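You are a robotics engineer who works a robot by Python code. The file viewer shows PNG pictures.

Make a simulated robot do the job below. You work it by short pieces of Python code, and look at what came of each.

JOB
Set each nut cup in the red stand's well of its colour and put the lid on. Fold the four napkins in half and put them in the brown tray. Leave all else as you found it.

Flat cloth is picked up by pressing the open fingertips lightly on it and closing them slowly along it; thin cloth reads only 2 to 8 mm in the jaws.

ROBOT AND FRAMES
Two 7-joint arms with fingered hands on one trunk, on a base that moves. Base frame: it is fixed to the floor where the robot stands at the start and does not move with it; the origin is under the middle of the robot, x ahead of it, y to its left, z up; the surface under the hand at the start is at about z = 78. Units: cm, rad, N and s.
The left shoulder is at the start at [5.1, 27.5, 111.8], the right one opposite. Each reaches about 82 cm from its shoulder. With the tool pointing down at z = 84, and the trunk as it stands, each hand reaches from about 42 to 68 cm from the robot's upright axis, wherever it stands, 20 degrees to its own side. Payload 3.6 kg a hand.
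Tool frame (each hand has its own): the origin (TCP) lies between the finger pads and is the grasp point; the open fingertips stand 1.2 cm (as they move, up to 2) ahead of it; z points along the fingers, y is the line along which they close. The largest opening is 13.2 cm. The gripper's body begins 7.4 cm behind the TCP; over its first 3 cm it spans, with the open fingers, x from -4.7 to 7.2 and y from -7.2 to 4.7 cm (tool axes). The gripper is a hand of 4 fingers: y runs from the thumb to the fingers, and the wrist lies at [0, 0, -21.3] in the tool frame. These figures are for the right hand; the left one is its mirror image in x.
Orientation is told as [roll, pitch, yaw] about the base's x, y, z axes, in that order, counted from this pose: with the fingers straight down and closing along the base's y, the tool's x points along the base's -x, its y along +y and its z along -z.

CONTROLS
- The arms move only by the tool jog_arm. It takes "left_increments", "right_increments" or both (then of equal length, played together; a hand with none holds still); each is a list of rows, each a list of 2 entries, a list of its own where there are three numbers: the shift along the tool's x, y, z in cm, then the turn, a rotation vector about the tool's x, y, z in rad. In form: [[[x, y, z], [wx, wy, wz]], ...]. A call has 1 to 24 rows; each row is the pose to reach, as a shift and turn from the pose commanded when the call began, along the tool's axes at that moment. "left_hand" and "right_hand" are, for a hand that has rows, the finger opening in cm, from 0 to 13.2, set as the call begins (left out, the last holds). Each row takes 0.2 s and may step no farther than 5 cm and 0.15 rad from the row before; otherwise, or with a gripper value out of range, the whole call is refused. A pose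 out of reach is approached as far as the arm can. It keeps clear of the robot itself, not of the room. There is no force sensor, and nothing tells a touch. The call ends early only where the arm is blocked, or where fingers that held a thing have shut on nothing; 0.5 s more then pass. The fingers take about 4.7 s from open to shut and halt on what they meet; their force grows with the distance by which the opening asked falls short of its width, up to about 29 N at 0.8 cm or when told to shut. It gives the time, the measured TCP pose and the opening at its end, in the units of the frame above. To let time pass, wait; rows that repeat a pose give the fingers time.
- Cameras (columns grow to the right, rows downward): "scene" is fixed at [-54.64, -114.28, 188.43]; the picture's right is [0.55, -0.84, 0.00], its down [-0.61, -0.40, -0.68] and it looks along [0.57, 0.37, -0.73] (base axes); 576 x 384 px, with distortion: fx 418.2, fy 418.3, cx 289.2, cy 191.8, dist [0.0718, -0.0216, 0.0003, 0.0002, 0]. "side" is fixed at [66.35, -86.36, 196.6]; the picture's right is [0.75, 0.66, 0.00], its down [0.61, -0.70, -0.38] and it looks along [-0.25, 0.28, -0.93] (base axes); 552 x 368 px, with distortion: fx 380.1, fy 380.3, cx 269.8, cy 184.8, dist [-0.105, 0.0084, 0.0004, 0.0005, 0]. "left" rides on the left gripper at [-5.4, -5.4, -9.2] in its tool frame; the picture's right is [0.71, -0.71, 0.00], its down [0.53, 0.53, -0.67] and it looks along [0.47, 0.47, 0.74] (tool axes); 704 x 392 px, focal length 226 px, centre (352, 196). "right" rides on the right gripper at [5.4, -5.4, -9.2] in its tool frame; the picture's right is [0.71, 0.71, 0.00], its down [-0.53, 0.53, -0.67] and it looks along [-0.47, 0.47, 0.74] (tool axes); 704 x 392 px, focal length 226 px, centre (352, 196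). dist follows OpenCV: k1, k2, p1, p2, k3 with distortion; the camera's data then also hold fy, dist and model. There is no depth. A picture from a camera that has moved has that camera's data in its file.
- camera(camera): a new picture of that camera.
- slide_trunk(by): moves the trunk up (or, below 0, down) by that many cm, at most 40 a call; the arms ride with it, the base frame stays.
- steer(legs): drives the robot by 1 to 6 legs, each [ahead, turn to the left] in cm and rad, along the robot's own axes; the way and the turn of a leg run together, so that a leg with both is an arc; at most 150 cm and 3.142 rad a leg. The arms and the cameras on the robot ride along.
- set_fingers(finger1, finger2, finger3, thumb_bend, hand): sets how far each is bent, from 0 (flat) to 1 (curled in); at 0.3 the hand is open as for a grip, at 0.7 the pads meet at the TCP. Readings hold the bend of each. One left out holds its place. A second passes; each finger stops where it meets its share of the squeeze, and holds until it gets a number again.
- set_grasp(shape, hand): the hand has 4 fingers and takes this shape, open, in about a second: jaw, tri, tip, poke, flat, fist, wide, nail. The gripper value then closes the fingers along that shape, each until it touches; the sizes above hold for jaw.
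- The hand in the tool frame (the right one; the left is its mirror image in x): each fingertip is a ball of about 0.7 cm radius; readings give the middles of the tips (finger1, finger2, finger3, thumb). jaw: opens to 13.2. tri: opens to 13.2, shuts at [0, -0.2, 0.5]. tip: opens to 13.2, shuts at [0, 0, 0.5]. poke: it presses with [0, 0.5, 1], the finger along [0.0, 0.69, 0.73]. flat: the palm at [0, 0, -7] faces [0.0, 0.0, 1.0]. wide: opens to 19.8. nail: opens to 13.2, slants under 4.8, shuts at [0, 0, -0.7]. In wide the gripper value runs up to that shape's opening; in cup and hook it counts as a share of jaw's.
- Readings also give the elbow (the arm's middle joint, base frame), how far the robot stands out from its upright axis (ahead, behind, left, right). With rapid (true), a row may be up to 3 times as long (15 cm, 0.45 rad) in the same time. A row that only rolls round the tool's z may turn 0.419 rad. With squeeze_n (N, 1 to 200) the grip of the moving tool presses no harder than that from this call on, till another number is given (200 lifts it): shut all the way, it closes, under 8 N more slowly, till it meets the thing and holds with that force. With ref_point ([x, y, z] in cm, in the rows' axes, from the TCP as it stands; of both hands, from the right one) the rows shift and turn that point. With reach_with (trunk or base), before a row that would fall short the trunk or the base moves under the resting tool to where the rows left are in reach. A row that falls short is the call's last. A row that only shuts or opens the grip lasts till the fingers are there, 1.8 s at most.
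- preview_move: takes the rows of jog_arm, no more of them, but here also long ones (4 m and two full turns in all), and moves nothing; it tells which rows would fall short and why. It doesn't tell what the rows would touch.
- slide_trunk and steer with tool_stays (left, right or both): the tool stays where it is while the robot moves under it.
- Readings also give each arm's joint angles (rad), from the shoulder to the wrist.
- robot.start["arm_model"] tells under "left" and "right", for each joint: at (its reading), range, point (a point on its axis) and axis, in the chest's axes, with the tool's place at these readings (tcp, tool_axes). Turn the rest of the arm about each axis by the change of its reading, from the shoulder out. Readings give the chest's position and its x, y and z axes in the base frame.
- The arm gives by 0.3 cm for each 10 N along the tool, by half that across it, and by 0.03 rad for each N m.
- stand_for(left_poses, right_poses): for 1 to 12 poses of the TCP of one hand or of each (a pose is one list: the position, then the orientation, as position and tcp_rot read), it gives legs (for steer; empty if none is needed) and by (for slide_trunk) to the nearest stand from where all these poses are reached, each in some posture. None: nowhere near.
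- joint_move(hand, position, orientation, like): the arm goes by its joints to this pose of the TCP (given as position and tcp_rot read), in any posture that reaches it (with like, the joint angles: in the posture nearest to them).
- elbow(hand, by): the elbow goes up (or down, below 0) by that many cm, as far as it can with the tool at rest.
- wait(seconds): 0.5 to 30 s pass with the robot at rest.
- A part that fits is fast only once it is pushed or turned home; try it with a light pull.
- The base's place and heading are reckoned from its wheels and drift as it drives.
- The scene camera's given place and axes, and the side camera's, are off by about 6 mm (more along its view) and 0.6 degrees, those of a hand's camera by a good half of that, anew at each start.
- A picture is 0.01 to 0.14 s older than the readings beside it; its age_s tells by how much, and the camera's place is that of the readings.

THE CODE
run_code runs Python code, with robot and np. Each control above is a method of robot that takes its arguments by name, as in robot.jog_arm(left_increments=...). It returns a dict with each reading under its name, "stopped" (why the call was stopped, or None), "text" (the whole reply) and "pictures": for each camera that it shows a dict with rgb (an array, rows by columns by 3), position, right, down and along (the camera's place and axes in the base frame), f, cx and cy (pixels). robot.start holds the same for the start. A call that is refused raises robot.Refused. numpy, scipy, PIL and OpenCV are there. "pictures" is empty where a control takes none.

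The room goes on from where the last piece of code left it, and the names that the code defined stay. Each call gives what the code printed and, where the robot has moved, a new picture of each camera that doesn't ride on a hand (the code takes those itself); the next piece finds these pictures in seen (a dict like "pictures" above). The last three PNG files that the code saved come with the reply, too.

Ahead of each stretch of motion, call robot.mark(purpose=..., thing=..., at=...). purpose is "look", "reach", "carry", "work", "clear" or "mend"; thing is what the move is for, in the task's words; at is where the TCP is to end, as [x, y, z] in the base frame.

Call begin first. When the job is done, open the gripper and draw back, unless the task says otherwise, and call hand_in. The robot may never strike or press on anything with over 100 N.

Request:
begin()

```text
The code runs in /workdir/runs/start0.
clock: 0.0
left_position: [34.98, -5.78, 101.44]
left_tcp_rot: [0.0, 0.007, 0.002]
left_width: 13.19
left_shape: jaw
left_bend: [0.3, 0.3, 0.3, 0.3]
left_fingertips: [[-7.23, 0.02, 0.51], [-0.05, 7.37, 0.43], [7.31, -0.03, 0.58], [-0.02, -7.37, 0.51]]
left_joint angles: [1.81, 0.309, -1.103, 1.595, -1.377, 1.728, 0.12]
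left_elbow: [35.49, 22.7, 117.8]
right_position: [29.18, -29.88, 97.51]
right_tcp_rot: [-0.003, 0.003, -0.002]
right_width: 13.19
right_shape: jaw
right_bend: [0.3, 0.3, 0.3, 0.3]
right_fingertips: [[7.15, 0.05, 0.48], [-0.06, 7.21, 0.52], [-7.23, 0.04, 0.43], [0.05, -7.31, 0.49]]
right_joint angles: [0.892, 1.293, -0.36, 2.443, -1.292, 1.929, 2.909]
right_elbow: [20.19, -55.2, 108.21]
trunk travel left (down, up): [-37.2, 30.4]
robot x, y, heading: [0.25, 0.17, -0.001]
stands out: [43.0, 25.0, 34.0, 62.0]
chest position: [1.18, -0.01, 109.46]
chest axes: [[0.9987, 0.0, -0.0517], [0.0, 1.0, 0.0001], [0.0517, -0.0001, 0.9987]]
at 0 s; pictures: scene, side
```

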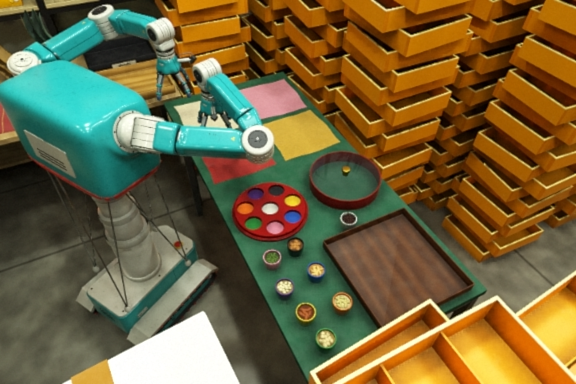

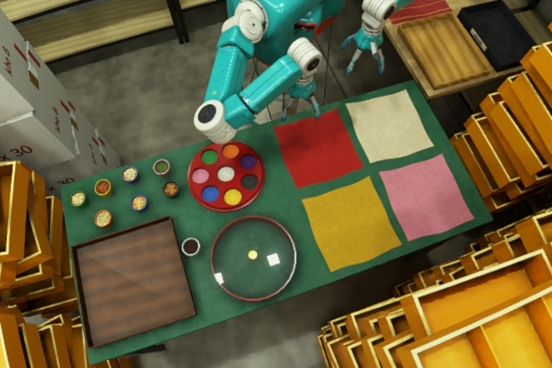

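```python
import numpy as np, cv2, json
from PIL import Image
s=robot.start
print(s.keys())
for k,v in s.items():
    if k not in('pictures','text'): print(k,v)
for k,p in s['pictures'].items():
    print(k,{a:b for a,b in p.items() if a!='rgb'})
    Image.fromarray(p['rgb']).resize((p['rgb'].shape[1]*3,p['rgb'].shape[0]*3),Image.LANCZOS).save(k+'.png')
```

```text
dict_keys(['stopped', 'text', 'clock', 'left_position', 'left_tcp_rot', 'left_width', 'left_shape', 'left_bend', 'left_fingertips', 'left_joint angles', 'left_elbow', 'right_position', 'right_tcp_rot', 'right_width', 'right_shape', 'right_bend', 'right_fingertips', 'right_joint angles', 'right_elbow', 'trunk travel left (down, up)', 'robot x, y, heading', 'stands out', 'chest position', 'chest axes', 'pictures', 'arm_model'])
stopped None
clock 0.0
left_position [34.98, -5.78, 101.44]
left_tcp_rot [0.0, 0.007, 0.002]
left_width 13.19
left_shape jaw
left_bend [0.3, 0.3, 0.3, 0.3]
left_fingertips [[-7.23, 0.02, 0.51], [-0.05, 7.37, 0.43], [7.31, -0.03, 0.58], [-0.02, -7.37, 0.51]]
left_joint angles [1.81, 0.309, -1.103, 1.595, -1.377, 1.728, 0.12]
left_elbow [35.49, 22.7, 117.8]
right_position [29.18, -29.88, 97.51]
right_tcp_rot [-0.003, 0.003, -0.002]
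right_width 13.19
right_shape jaw
right_bend [0.3, 0.3, 0.3, 0.3]
right_fingertips [[7.15, 0.05, 0.48], [-0.06, 7.21, 0.52], [-7.23, 0.04, 0.43], [0.05, -7.31, 0.49]]
right_joint angles [0.892, 1.293, -0.36, 2.443, -1.292, 1.929, 2.909]
right_elbow [20.19, -55.2, 108.21]
trunk travel left (down, up) [-37.2, 30.4]
robot x, y, heading [0.25, 0.17, -0.001]
stands out [43.0, 25.0, 34.0, 62.0]
chest position [1.18, -0.01, 109.46]
chest axes [[0.9987, 0.0, -0.0517], [0.0, 1.0, 0.0001], [0.0517, -0.0001, 0.9987]]
arm_model {'left': {'at': [1.81043, 0.30875, -1.10287, 1.59471, -1.37724, 1.72718, 0.1199], 'range': [[-1.15192, 2.96706], [-0.40143, 2.56563], [-2.56563, 2.56563], [0.03491, 2.51327], [-2.86234, 2.86234], [-2.00713, 2.00713], [-3.00197, 3.00197]], 'point': [[1.9, 21.46, 0.15], [3.85, 27.53, 2.52], [12.94, 26.95, 4.68], [33.86, 22.74, 10.16], [35.56, 13.45, 12.23], [33.15, -5.76, 15.19], [33.4, -5.76, 9.7]], 'axis': [[0.0002, -0.9554, -0.2955], [-0.2382, -0.287, 0.9278], [-0.9712, 0.0618, -0.2302], [0.2165, -0.1749, -0.9605], [0.1228, 0.9809, -0.1509], [0.9921, -0.1174, 0.0447], [-0.0449, 0.0006, 0.999]], 'slides': [False, False, False, False, False, False, False], 'tcp': [34.11, -5.77, -6.08], 'tool_axes': [[-0.999, -0.0023, -0.0449], [-0.0022, 1.0, -0.0007], [0.0449, -0.0006, -0.999]]}, 'right': {'at': [0.89256, 1.29364, -0.35989, 2.44381, -1.29102, 1.92894, 2.90929], 'range': [[-1.15192, 2.96706], [-0.40143, 2.56563], [-2.56563, 2.56563], [0.03491, 2.51327], [-2.86234, 2.86234], [-2.00713, 2.00713], [-3.00197, 3.00197]], 'point': [[1.9, -21.45, 0.15], [3.47, -28.03, 0.86], [7.44, -36.47, 0.12], [19.11, -55.16, -0.25], [23.56, -47.68, 3.94], [27.46, -29.81, 10.95], [27.73, -29.83, 5.46]], 'axis': [[-0.0002, -0.9553, 0.2956], [-0.6268, -0.2302, -0.7444], [0.425, -0.9017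, -0.0791], [-0.3904, -0.2614, 0.8827], [0.1991, 0.9122, 0.3582], [-0.9717, 0.2311, -0.0486], [0.0492, -0.0029, -0.9988]], 'slides': [False, False, False, False, False, False, False], 'tcp': [28.51, -29.88, -10.31], 'tool_axes': [[-0.9988, 0.0009, -0.0492], [0.0011, 1.0, -0.0029], [0.0492, -0.0029, -0.9988]]}}
scene {'position': array([ -54.64, -114.28,  188.43]), 'right': array([ 0.549 , -0.8358,  0.    ]), 'down': array([-0.6115, -0.4017, -0.6817]), 'along': array([ 0.5698,  0.3743, -0.7316]), 'f': 418.2, 'cx': 289.2, 'cy': 191.8, 'fy': 418.3, 'dist': array([ 0.0718, -0.0216,  0.0003,  0.0002,  0.    ]), 'model': 'radial', 'age_s': 0.076}
right {'position': array([ 23.81, -35.23, 106.8 ]), 'right': array([-0.7064,  0.7079,  0.0008]), 'down': array([0.528 , 0.5261, 0.6666]), 'along': array([ 0.4716,  0.4713, -0.7453]), 'f': 226.2, 'cx': 352.0, 'cy': 196.0, 'age_s': 0.017}
left {'position': array([ 40.54, -11.08, 110.72]), 'right': array([-0.7056, -0.7086,  0.0036]), 'down': array([-0.5228,  0.5241,  0.6723]), 'along': array([-0.4783,  0.4725, -0.7403]), 'f': 226.2, 'cx': 352.0, 'cy': 196.0, 'age_s': 0.016}
side {'position': array([ 66.35, -86.36, 196.6 ]), 'right': array([0.7514, 0.6598, 0.    ]), 'down': array([ 0.6116, -0.6965, -0.3754]), 'along': array([-0.2477,  0.2821, -0.9269]), 'f': 380.1, 'cx': 269.8, 'cy': 184.8, 'fy': 380.3, 'dist': array([-0.105 ,  0.0084,  0.0004,  0.0005,  0.    ]), 'model': 'radial', 'age_s': 0.086}
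at 0 s; pictures: scene.png, side.png
```

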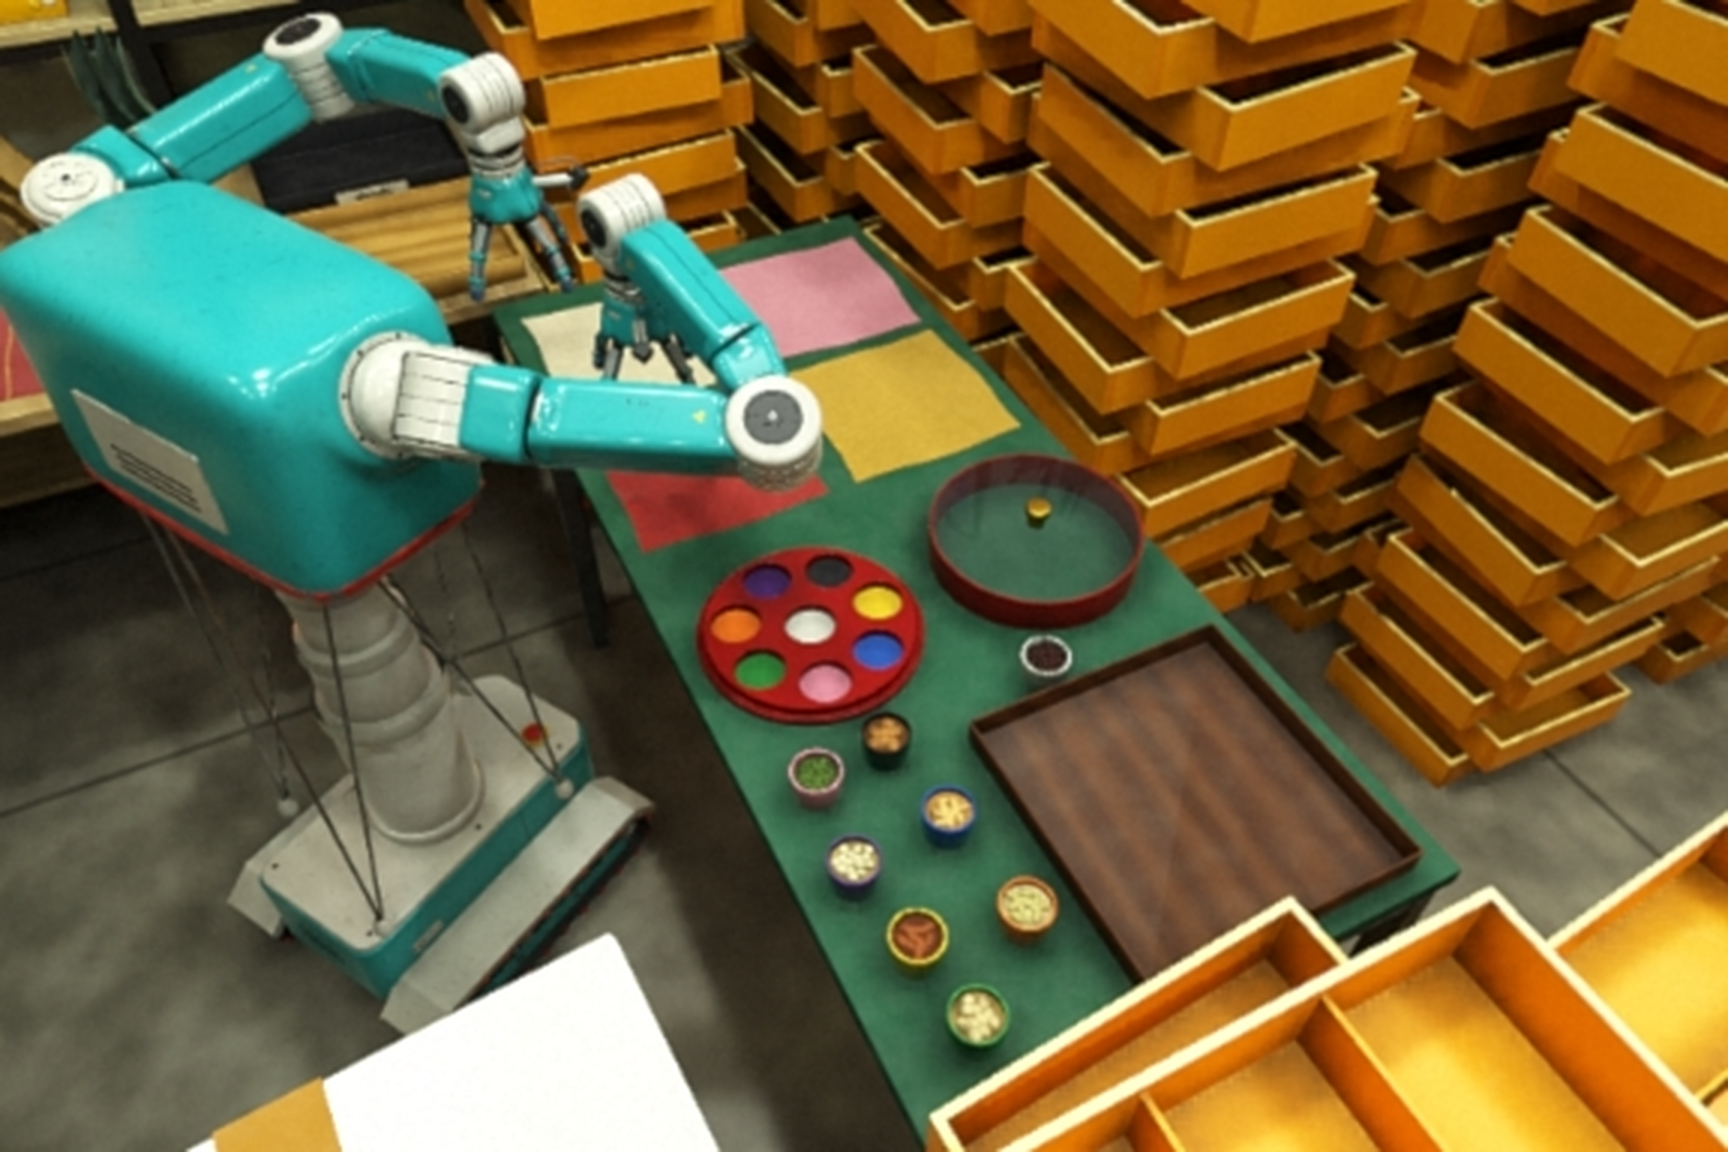

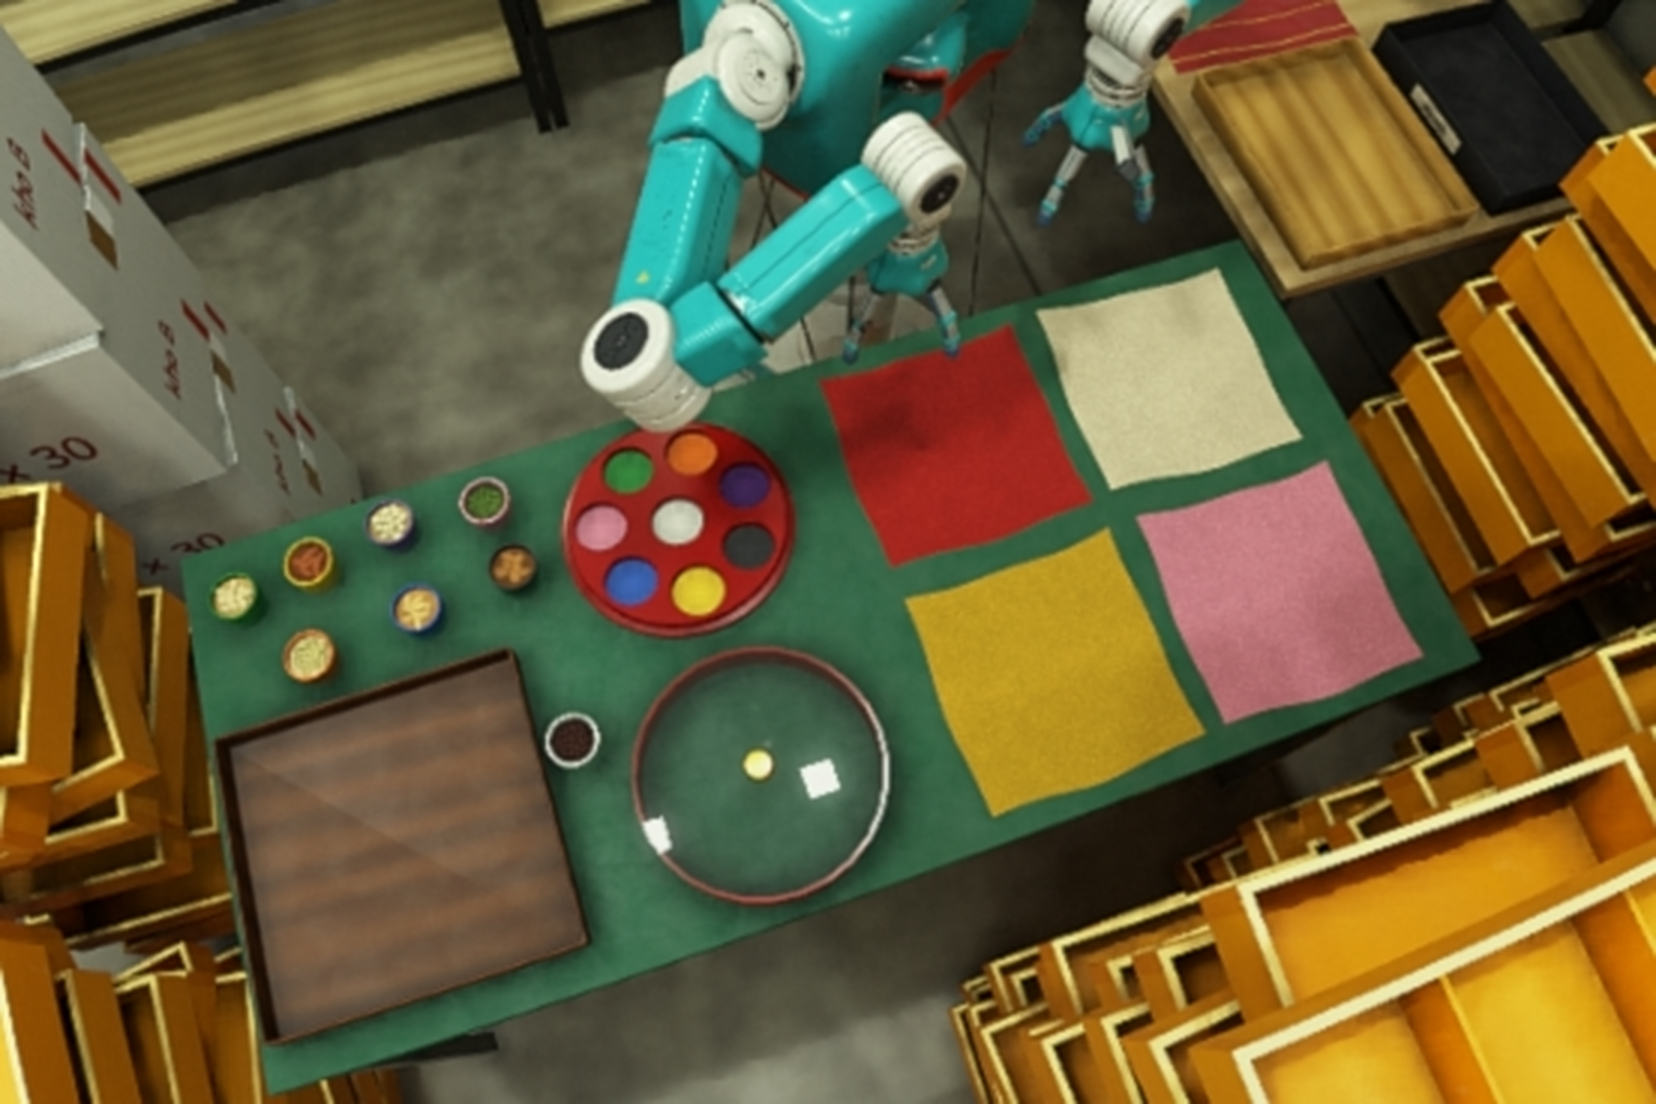

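```python
def ray(p,u,v):
    K=np.array([[p['f'],0,p['cx']],[0,p.get('fy',p['f']),p['cy']],[0,0,1.]])
    d=np.array(p.get('dist',np.zeros(5)),float)
    x=cv2.undistortPointsIter(np.array([[[u,v]]],float),K,d,None,None,(3,100,1e-9))[0,0]
    r=x[0]*np.array(p['right'])+x[1]*np.array(p['down'])+np.array(p['along'])
    return np.array(p['position'],float), r/np.linalg.norm(r)
def onz(p,u,v,z):
    o,r=ray(p,u,v); return o+r*(z-o[2])/r[2]
def proj(p,X):
    X=np.atleast_2d(np.array(X,float))-p['position']
    R=np.array([p['right'],p['down'],p['along']])
    K=np.array([[p['f'],0,p['cx']],[0,p.get('fy',p['f']),p['cy']],[0,0,1.]])
    c=X@R.T
    uv,_=cv2.projectPoints(c,np.zeros(3),np.zeros(3),K,np.array(p.get('dist',np.zeros(5)),float))
    return uv[:,0]
def tri(obs):
    A=np.zeros((3,3));b=np.zeros(3);rs=[]
    for p,u,v in obs:
        o,r=ray(p,u,v);M=np.eye(3)-np.outer(r,r);A+=M;b+=M@o;rs.append((o,M))
    X=np.linalg.solve(A,b)
    return X,[round(float(np.linalg.norm(M@(X-o))),2) for o,M in rs]
np.set_printoptions(precision=2,suppress=True)
P=s['pictures']
def t3(a,b): 
    return tri([(P['scene'],(a[0]+.5)/3-.5,(a[1]+.5)/3-.5),(P['side'],(b[0]+.5)/3-.5,(b[1]+.5)/3-.5)])
pts={'cup_pink':((816,772),(485,501)),'cup_black':((886,734),(513,567)),'cup_blue':((948,810),(417,608)),'cup_purple':((854,860),(390,522)),'cup_yellow':((917,934),(308,562)),'cup_orange':((1027,903),(309,654)),'cup_green':((978,1013),(234,596)),'cup_white':((1046,655),(573,740)),
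'w_white':((810,626),(678,522)),'w_purple':((767,580),(745,486)),'w_black':((829,571),(749,545)),'w_yellow':((877,603),(699,591)),'w_blue':((877,650),(631,581)),'w_pink':((825,684),(601,527)),'w_green':((760,670),(628,471)),'w_orange':((735,625),(691,453)),
'knob':((1038,508),(758,765)),'tray1':((972,725),(513,651)),'tray2':((1212,625),(587,942)),'tray3':((1420,855),(266,1043)),
'tabFL':((848,215),(1478,657)),'tabFR':((1460,873),(272,1094)),'tabNL':((493,312),(1240,241)),
'yel1':((856,481),(906,600)),'yel2':((1020,426),(995,815)),'yel3':((927,330),(1204,733)),'pink1':((920,320),(1226,723)),'pink2':((853,237),(1423,655)),'red1':((643,551),(822,381)),'red2':((829,492),(893,567)),'cream':((521,319),(1218,269))}
T3={}
for k,(a,b) in pts.items():
    X,e=t3(a,b);T3[k]=X;print(k,X,e)
for k in('left','right'):
    Image.fromarray(P[k]['rgb']).resize((1408,784),Image.LANCZOS).save(k+'.png')
```

```text
cup_pink [  3.38 -70.07  80.88] [0.31, 0.31]
cup_black [ 11.51 -73.38  80.54] [0.33, 0.33]
cup_blue [  7.07 -83.66  80.67] [0.4, 0.4]
cup_purple [ -2.89 -78.98  80.94] [0.34, 0.34]
cup_yellow [ -6.14 -88.27  81.23] [0.48, 0.48]
cup_orange [  2.26 -95.12  81.07] [0.42, 0.42]
cup_green [ -9.44 -96.57  81.14] [0.45, 0.45]
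cup_white [ 30.33 -82.44  80.5 ] [0.39, 0.39]
w_white [ 20.73 -56.97  78.5 ] [0.27, 0.27]
w_purple [ 23.54 -48.77  78.9 ] [0.27, 0.27]
w_black [ 28.84 -53.95  78.85] [0.17, 0.17]
w_yellow [ 28.16 -61.38  78.23] [0.29, 0.29]
w_blue [ 21.82 -65.57  78.73] [0.34, 0.34]
w_pink [ 14.64 -63.26  78.63] [0.24, 0.24]
w_green [ 12.09 -56.26  78.93] [0.27, 0.27]
w_orange [ 15.92 -49.78  78.77] [0.23, 0.23]
knob [ 47.1  -72.08  84.11] [0.37, 0.37]
tray1 [ 18.18 -79.99  79.51] [0.31, 0.31]
tray2 [ 45.53 -95.83  79.44] [0.45, 0.45]
tray3 [  28.87 -124.16   79.62] [0.64, 0.64]
tabFL [99.71 -8.74 75.96] [0.05, 0.05]
tabFR [  31.85 -128.24   75.91] [0.58, 0.58]
tabNL [47.31 20.72 76.22] [0.33, 0.33]
yel1 [ 45.8  -46.59  76.62] [0.24, 0.24]
yel2 [ 68.11 -58.77  75.89] [0.18, 0.18]
yel3 [ 80.03 -36.61  75.74] [0.32, 0.32]
pink1 [ 81.27 -34.4   76.03] [0.13, 0.13]
pink2 [ 94.47 -13.14  76.15] [0.15, 0.15]
red1 [ 20.4  -31.83  77.05] [0.13, 0.13]
red2 [ 42.2  -44.62  76.55] [0.1, 0.1]
cream [47.56 14.71 76.91] [0.02, 0.02]
at 0 s; pictures: left.png, right.png
```

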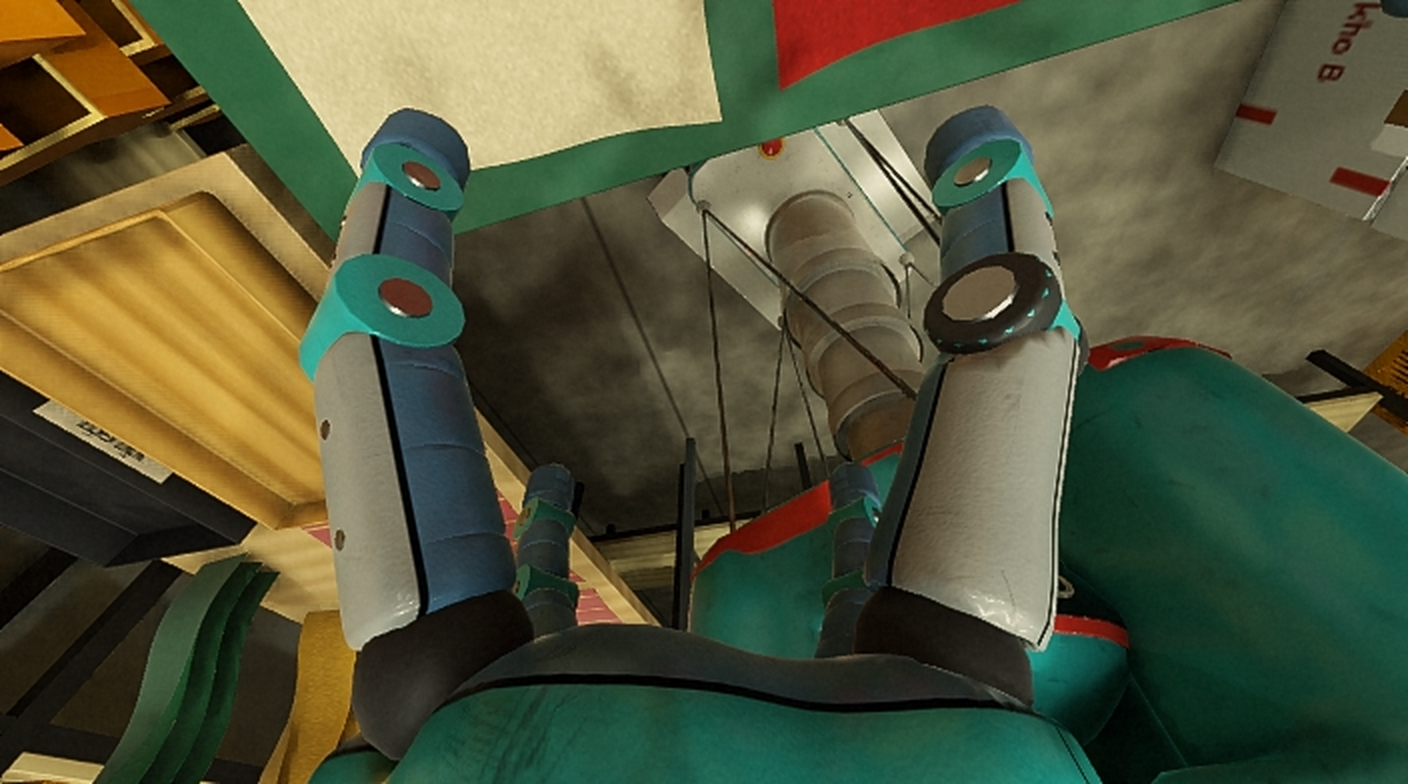

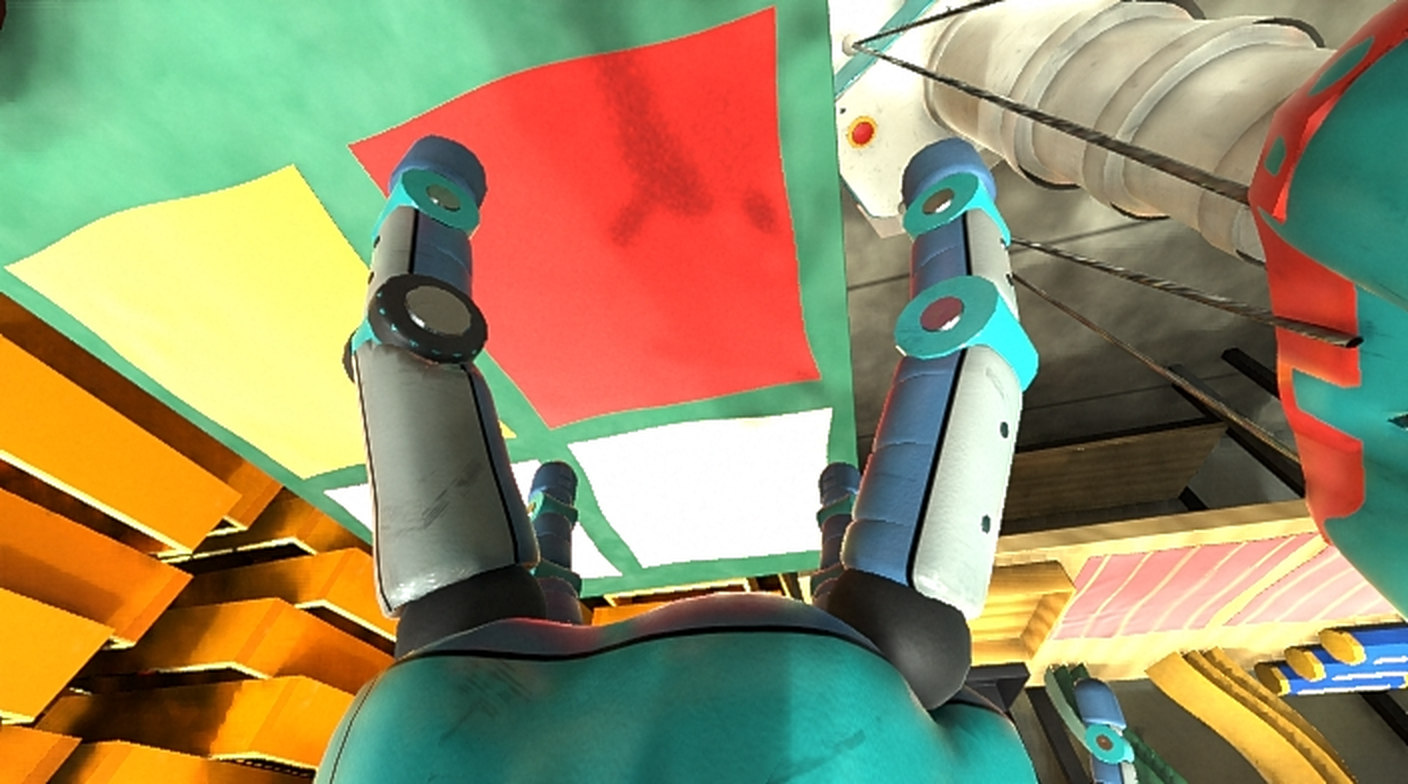

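```python
def cam(name,n=1):
    ims=[]
    for i in range(n):
        r=robot.camera(camera=name);p=r['pictures'][name];ims.append(p['rgb'].astype(float))
    p=dict(p);p['rgb']=np.clip(np.mean(ims,0),0,255).astype(np.uint8);return p
def crop(p,x0,y0,x1,y1,sc,fn,grid=10,gamma=1.0):
    im=p['rgb'][y0:y1,x0:x1]
    if gamma!=1: im=(255*(im/255.)**gamma).astype(np.uint8)
    im=cv2.resize(im,None,fx=sc,fy=sc,interpolation=cv2.INTER_CUBIC).copy()
    if grid:
        for x in range((x0//grid+1)*grid,x1,grid):
            X=int((x-x0+.5)*sc);cv2.line(im,(X,0),(X,8),(255,255,255),1);cv2.putText(im,str(x),(X-12,20),0,0.35,(255,255,255),1)
        for y in range((y0//grid+1)*grid,y1,grid):
            Y=int((y-y0+.5)*sc);cv2.line(im,(0,Y),(8,Y),(255,255,255),1);cv2.putText(im,str(y),(10,Y+4),0,0.35,(255,255,255),1)
    Image.fromarray(im).save(fn);return im
A0={k:cam(k,6) for k in('scene','side','left','right')}
crop(A0['scene'],220,140,400,360,7,'a.png',gamma=.8)
crop(A0['side'],55,130,305,310,6,'b.png',gamma=.8)
print(robot.camera(camera='side')['text'])
```

```text
taken
at 0 s; pictures: a.png, b.png
```

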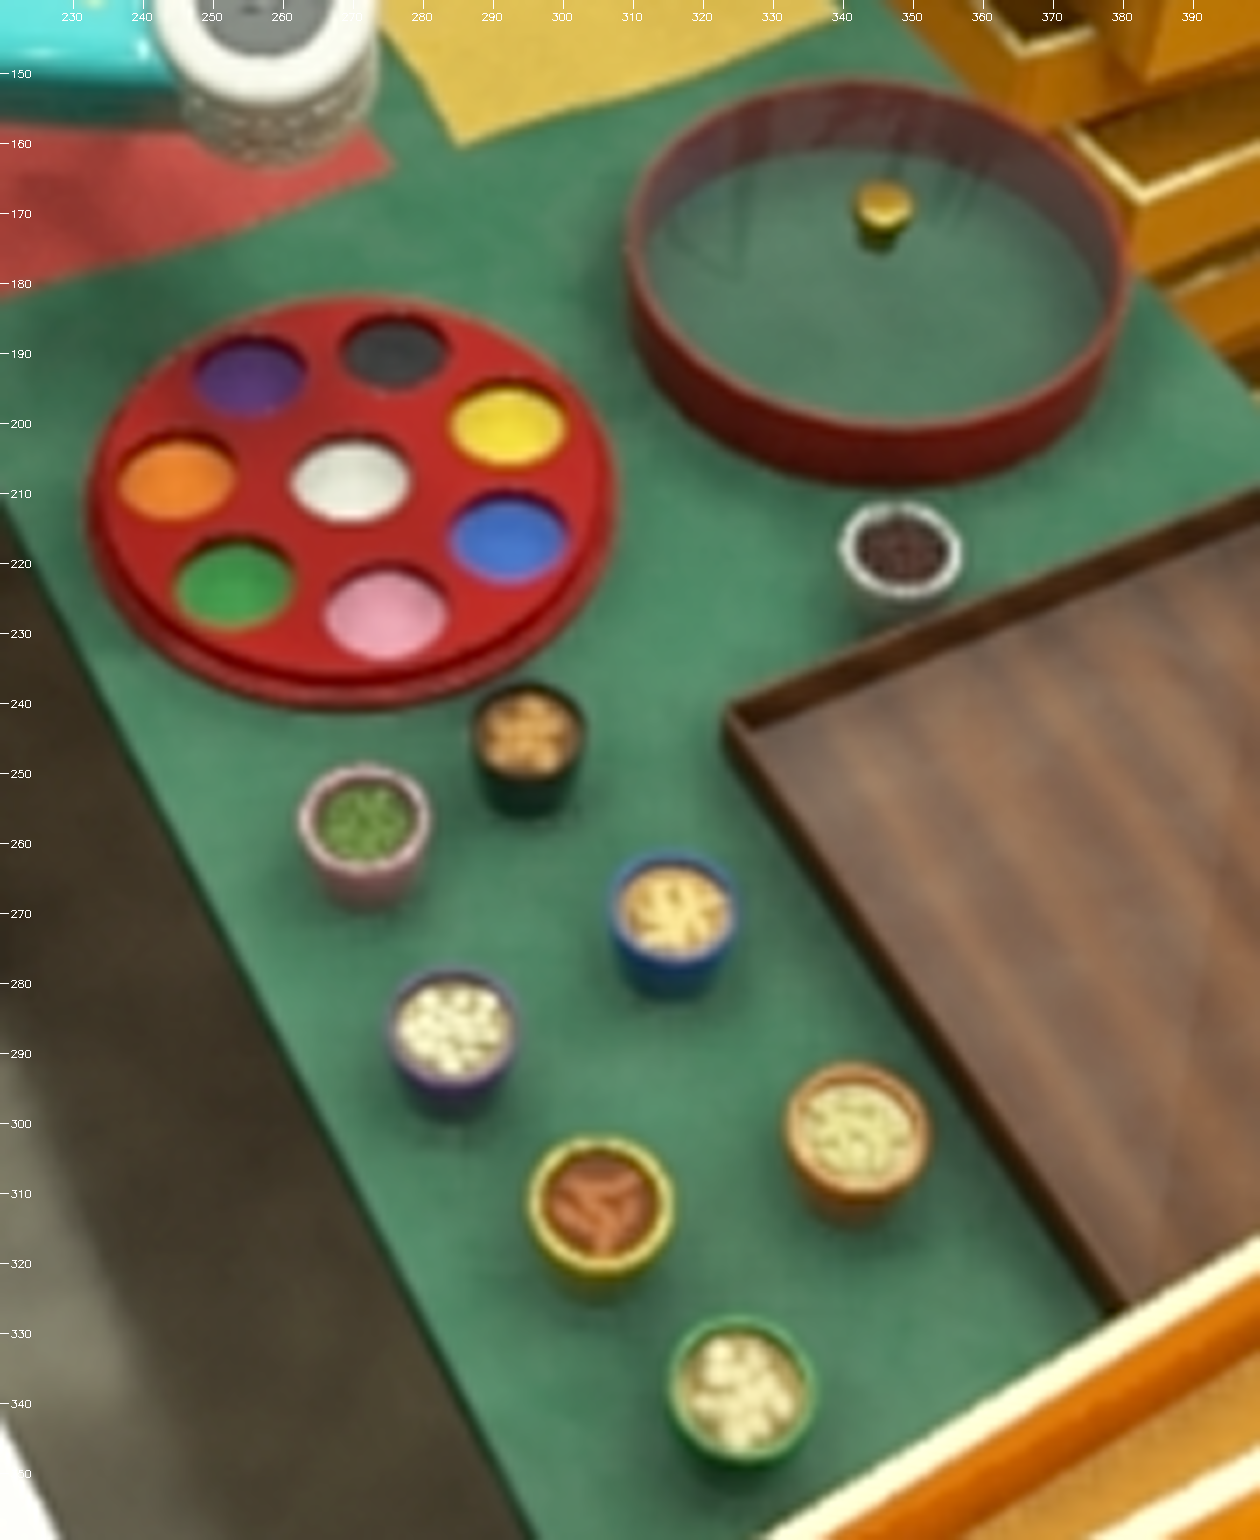

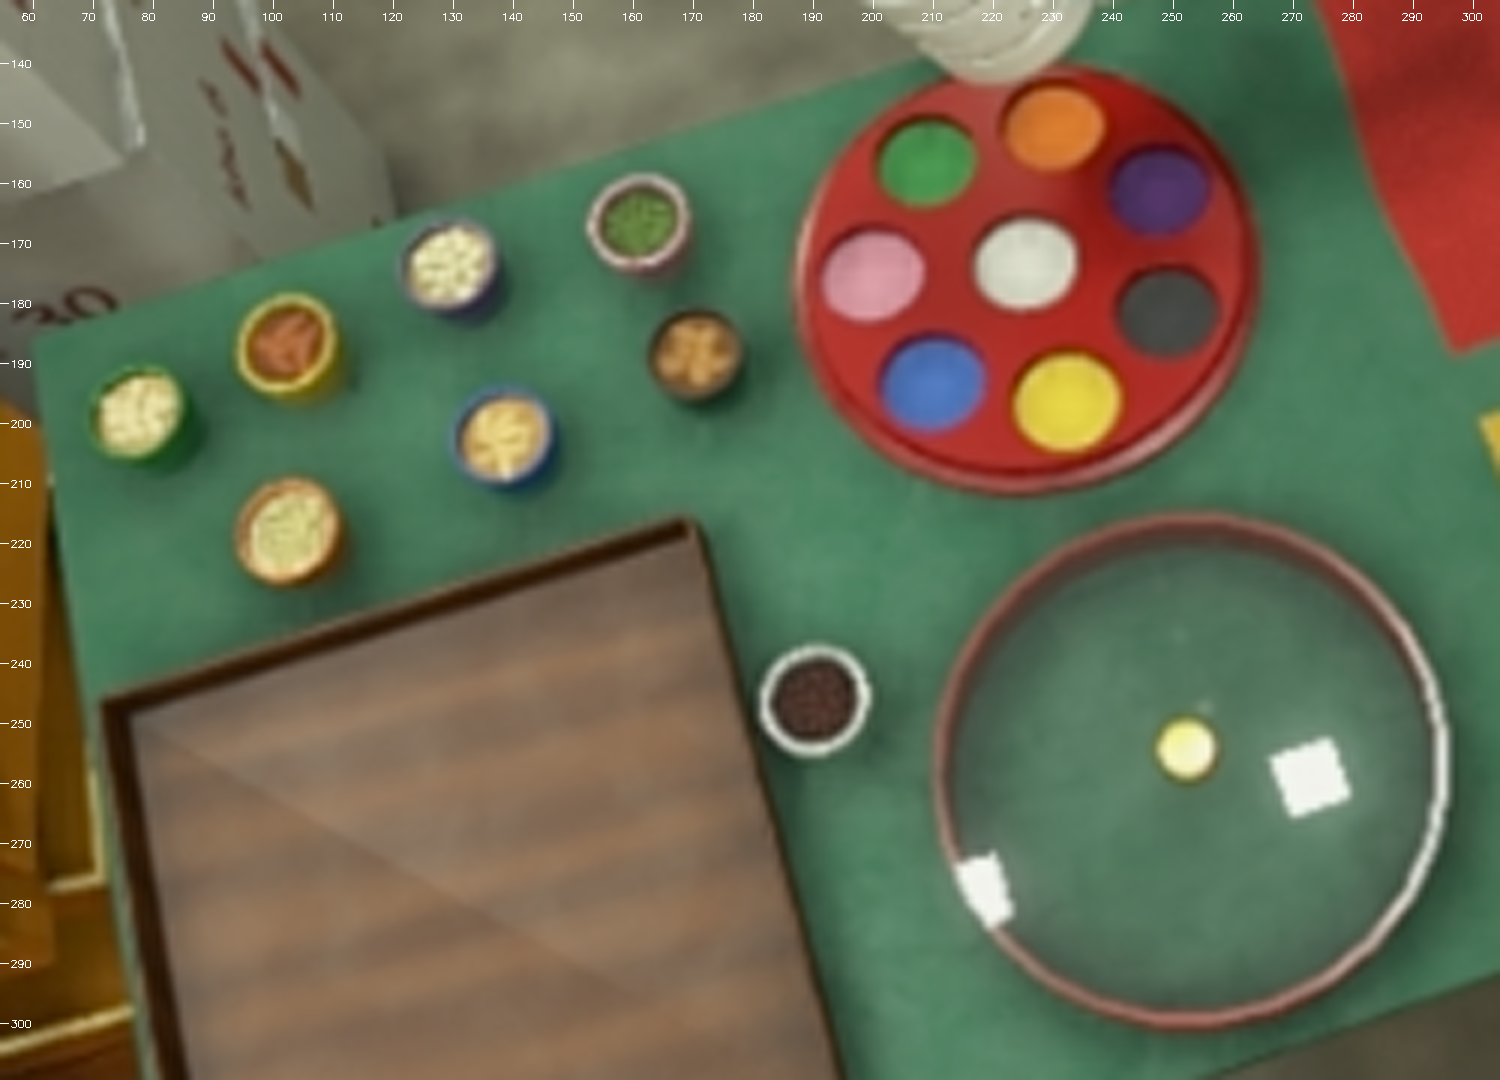

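```python
crop(A0['side'],265,70,505,285,6,'a.png',gamma=.9)
crop(A0['scene'],155,60,355,195,7,'b.png',gamma=.9)
crop(A0['scene'],60,190,260,384,6,'c.png',gamma=.7)
```

```text
at 0 s; pictures: a.png, b.png, c.png
```

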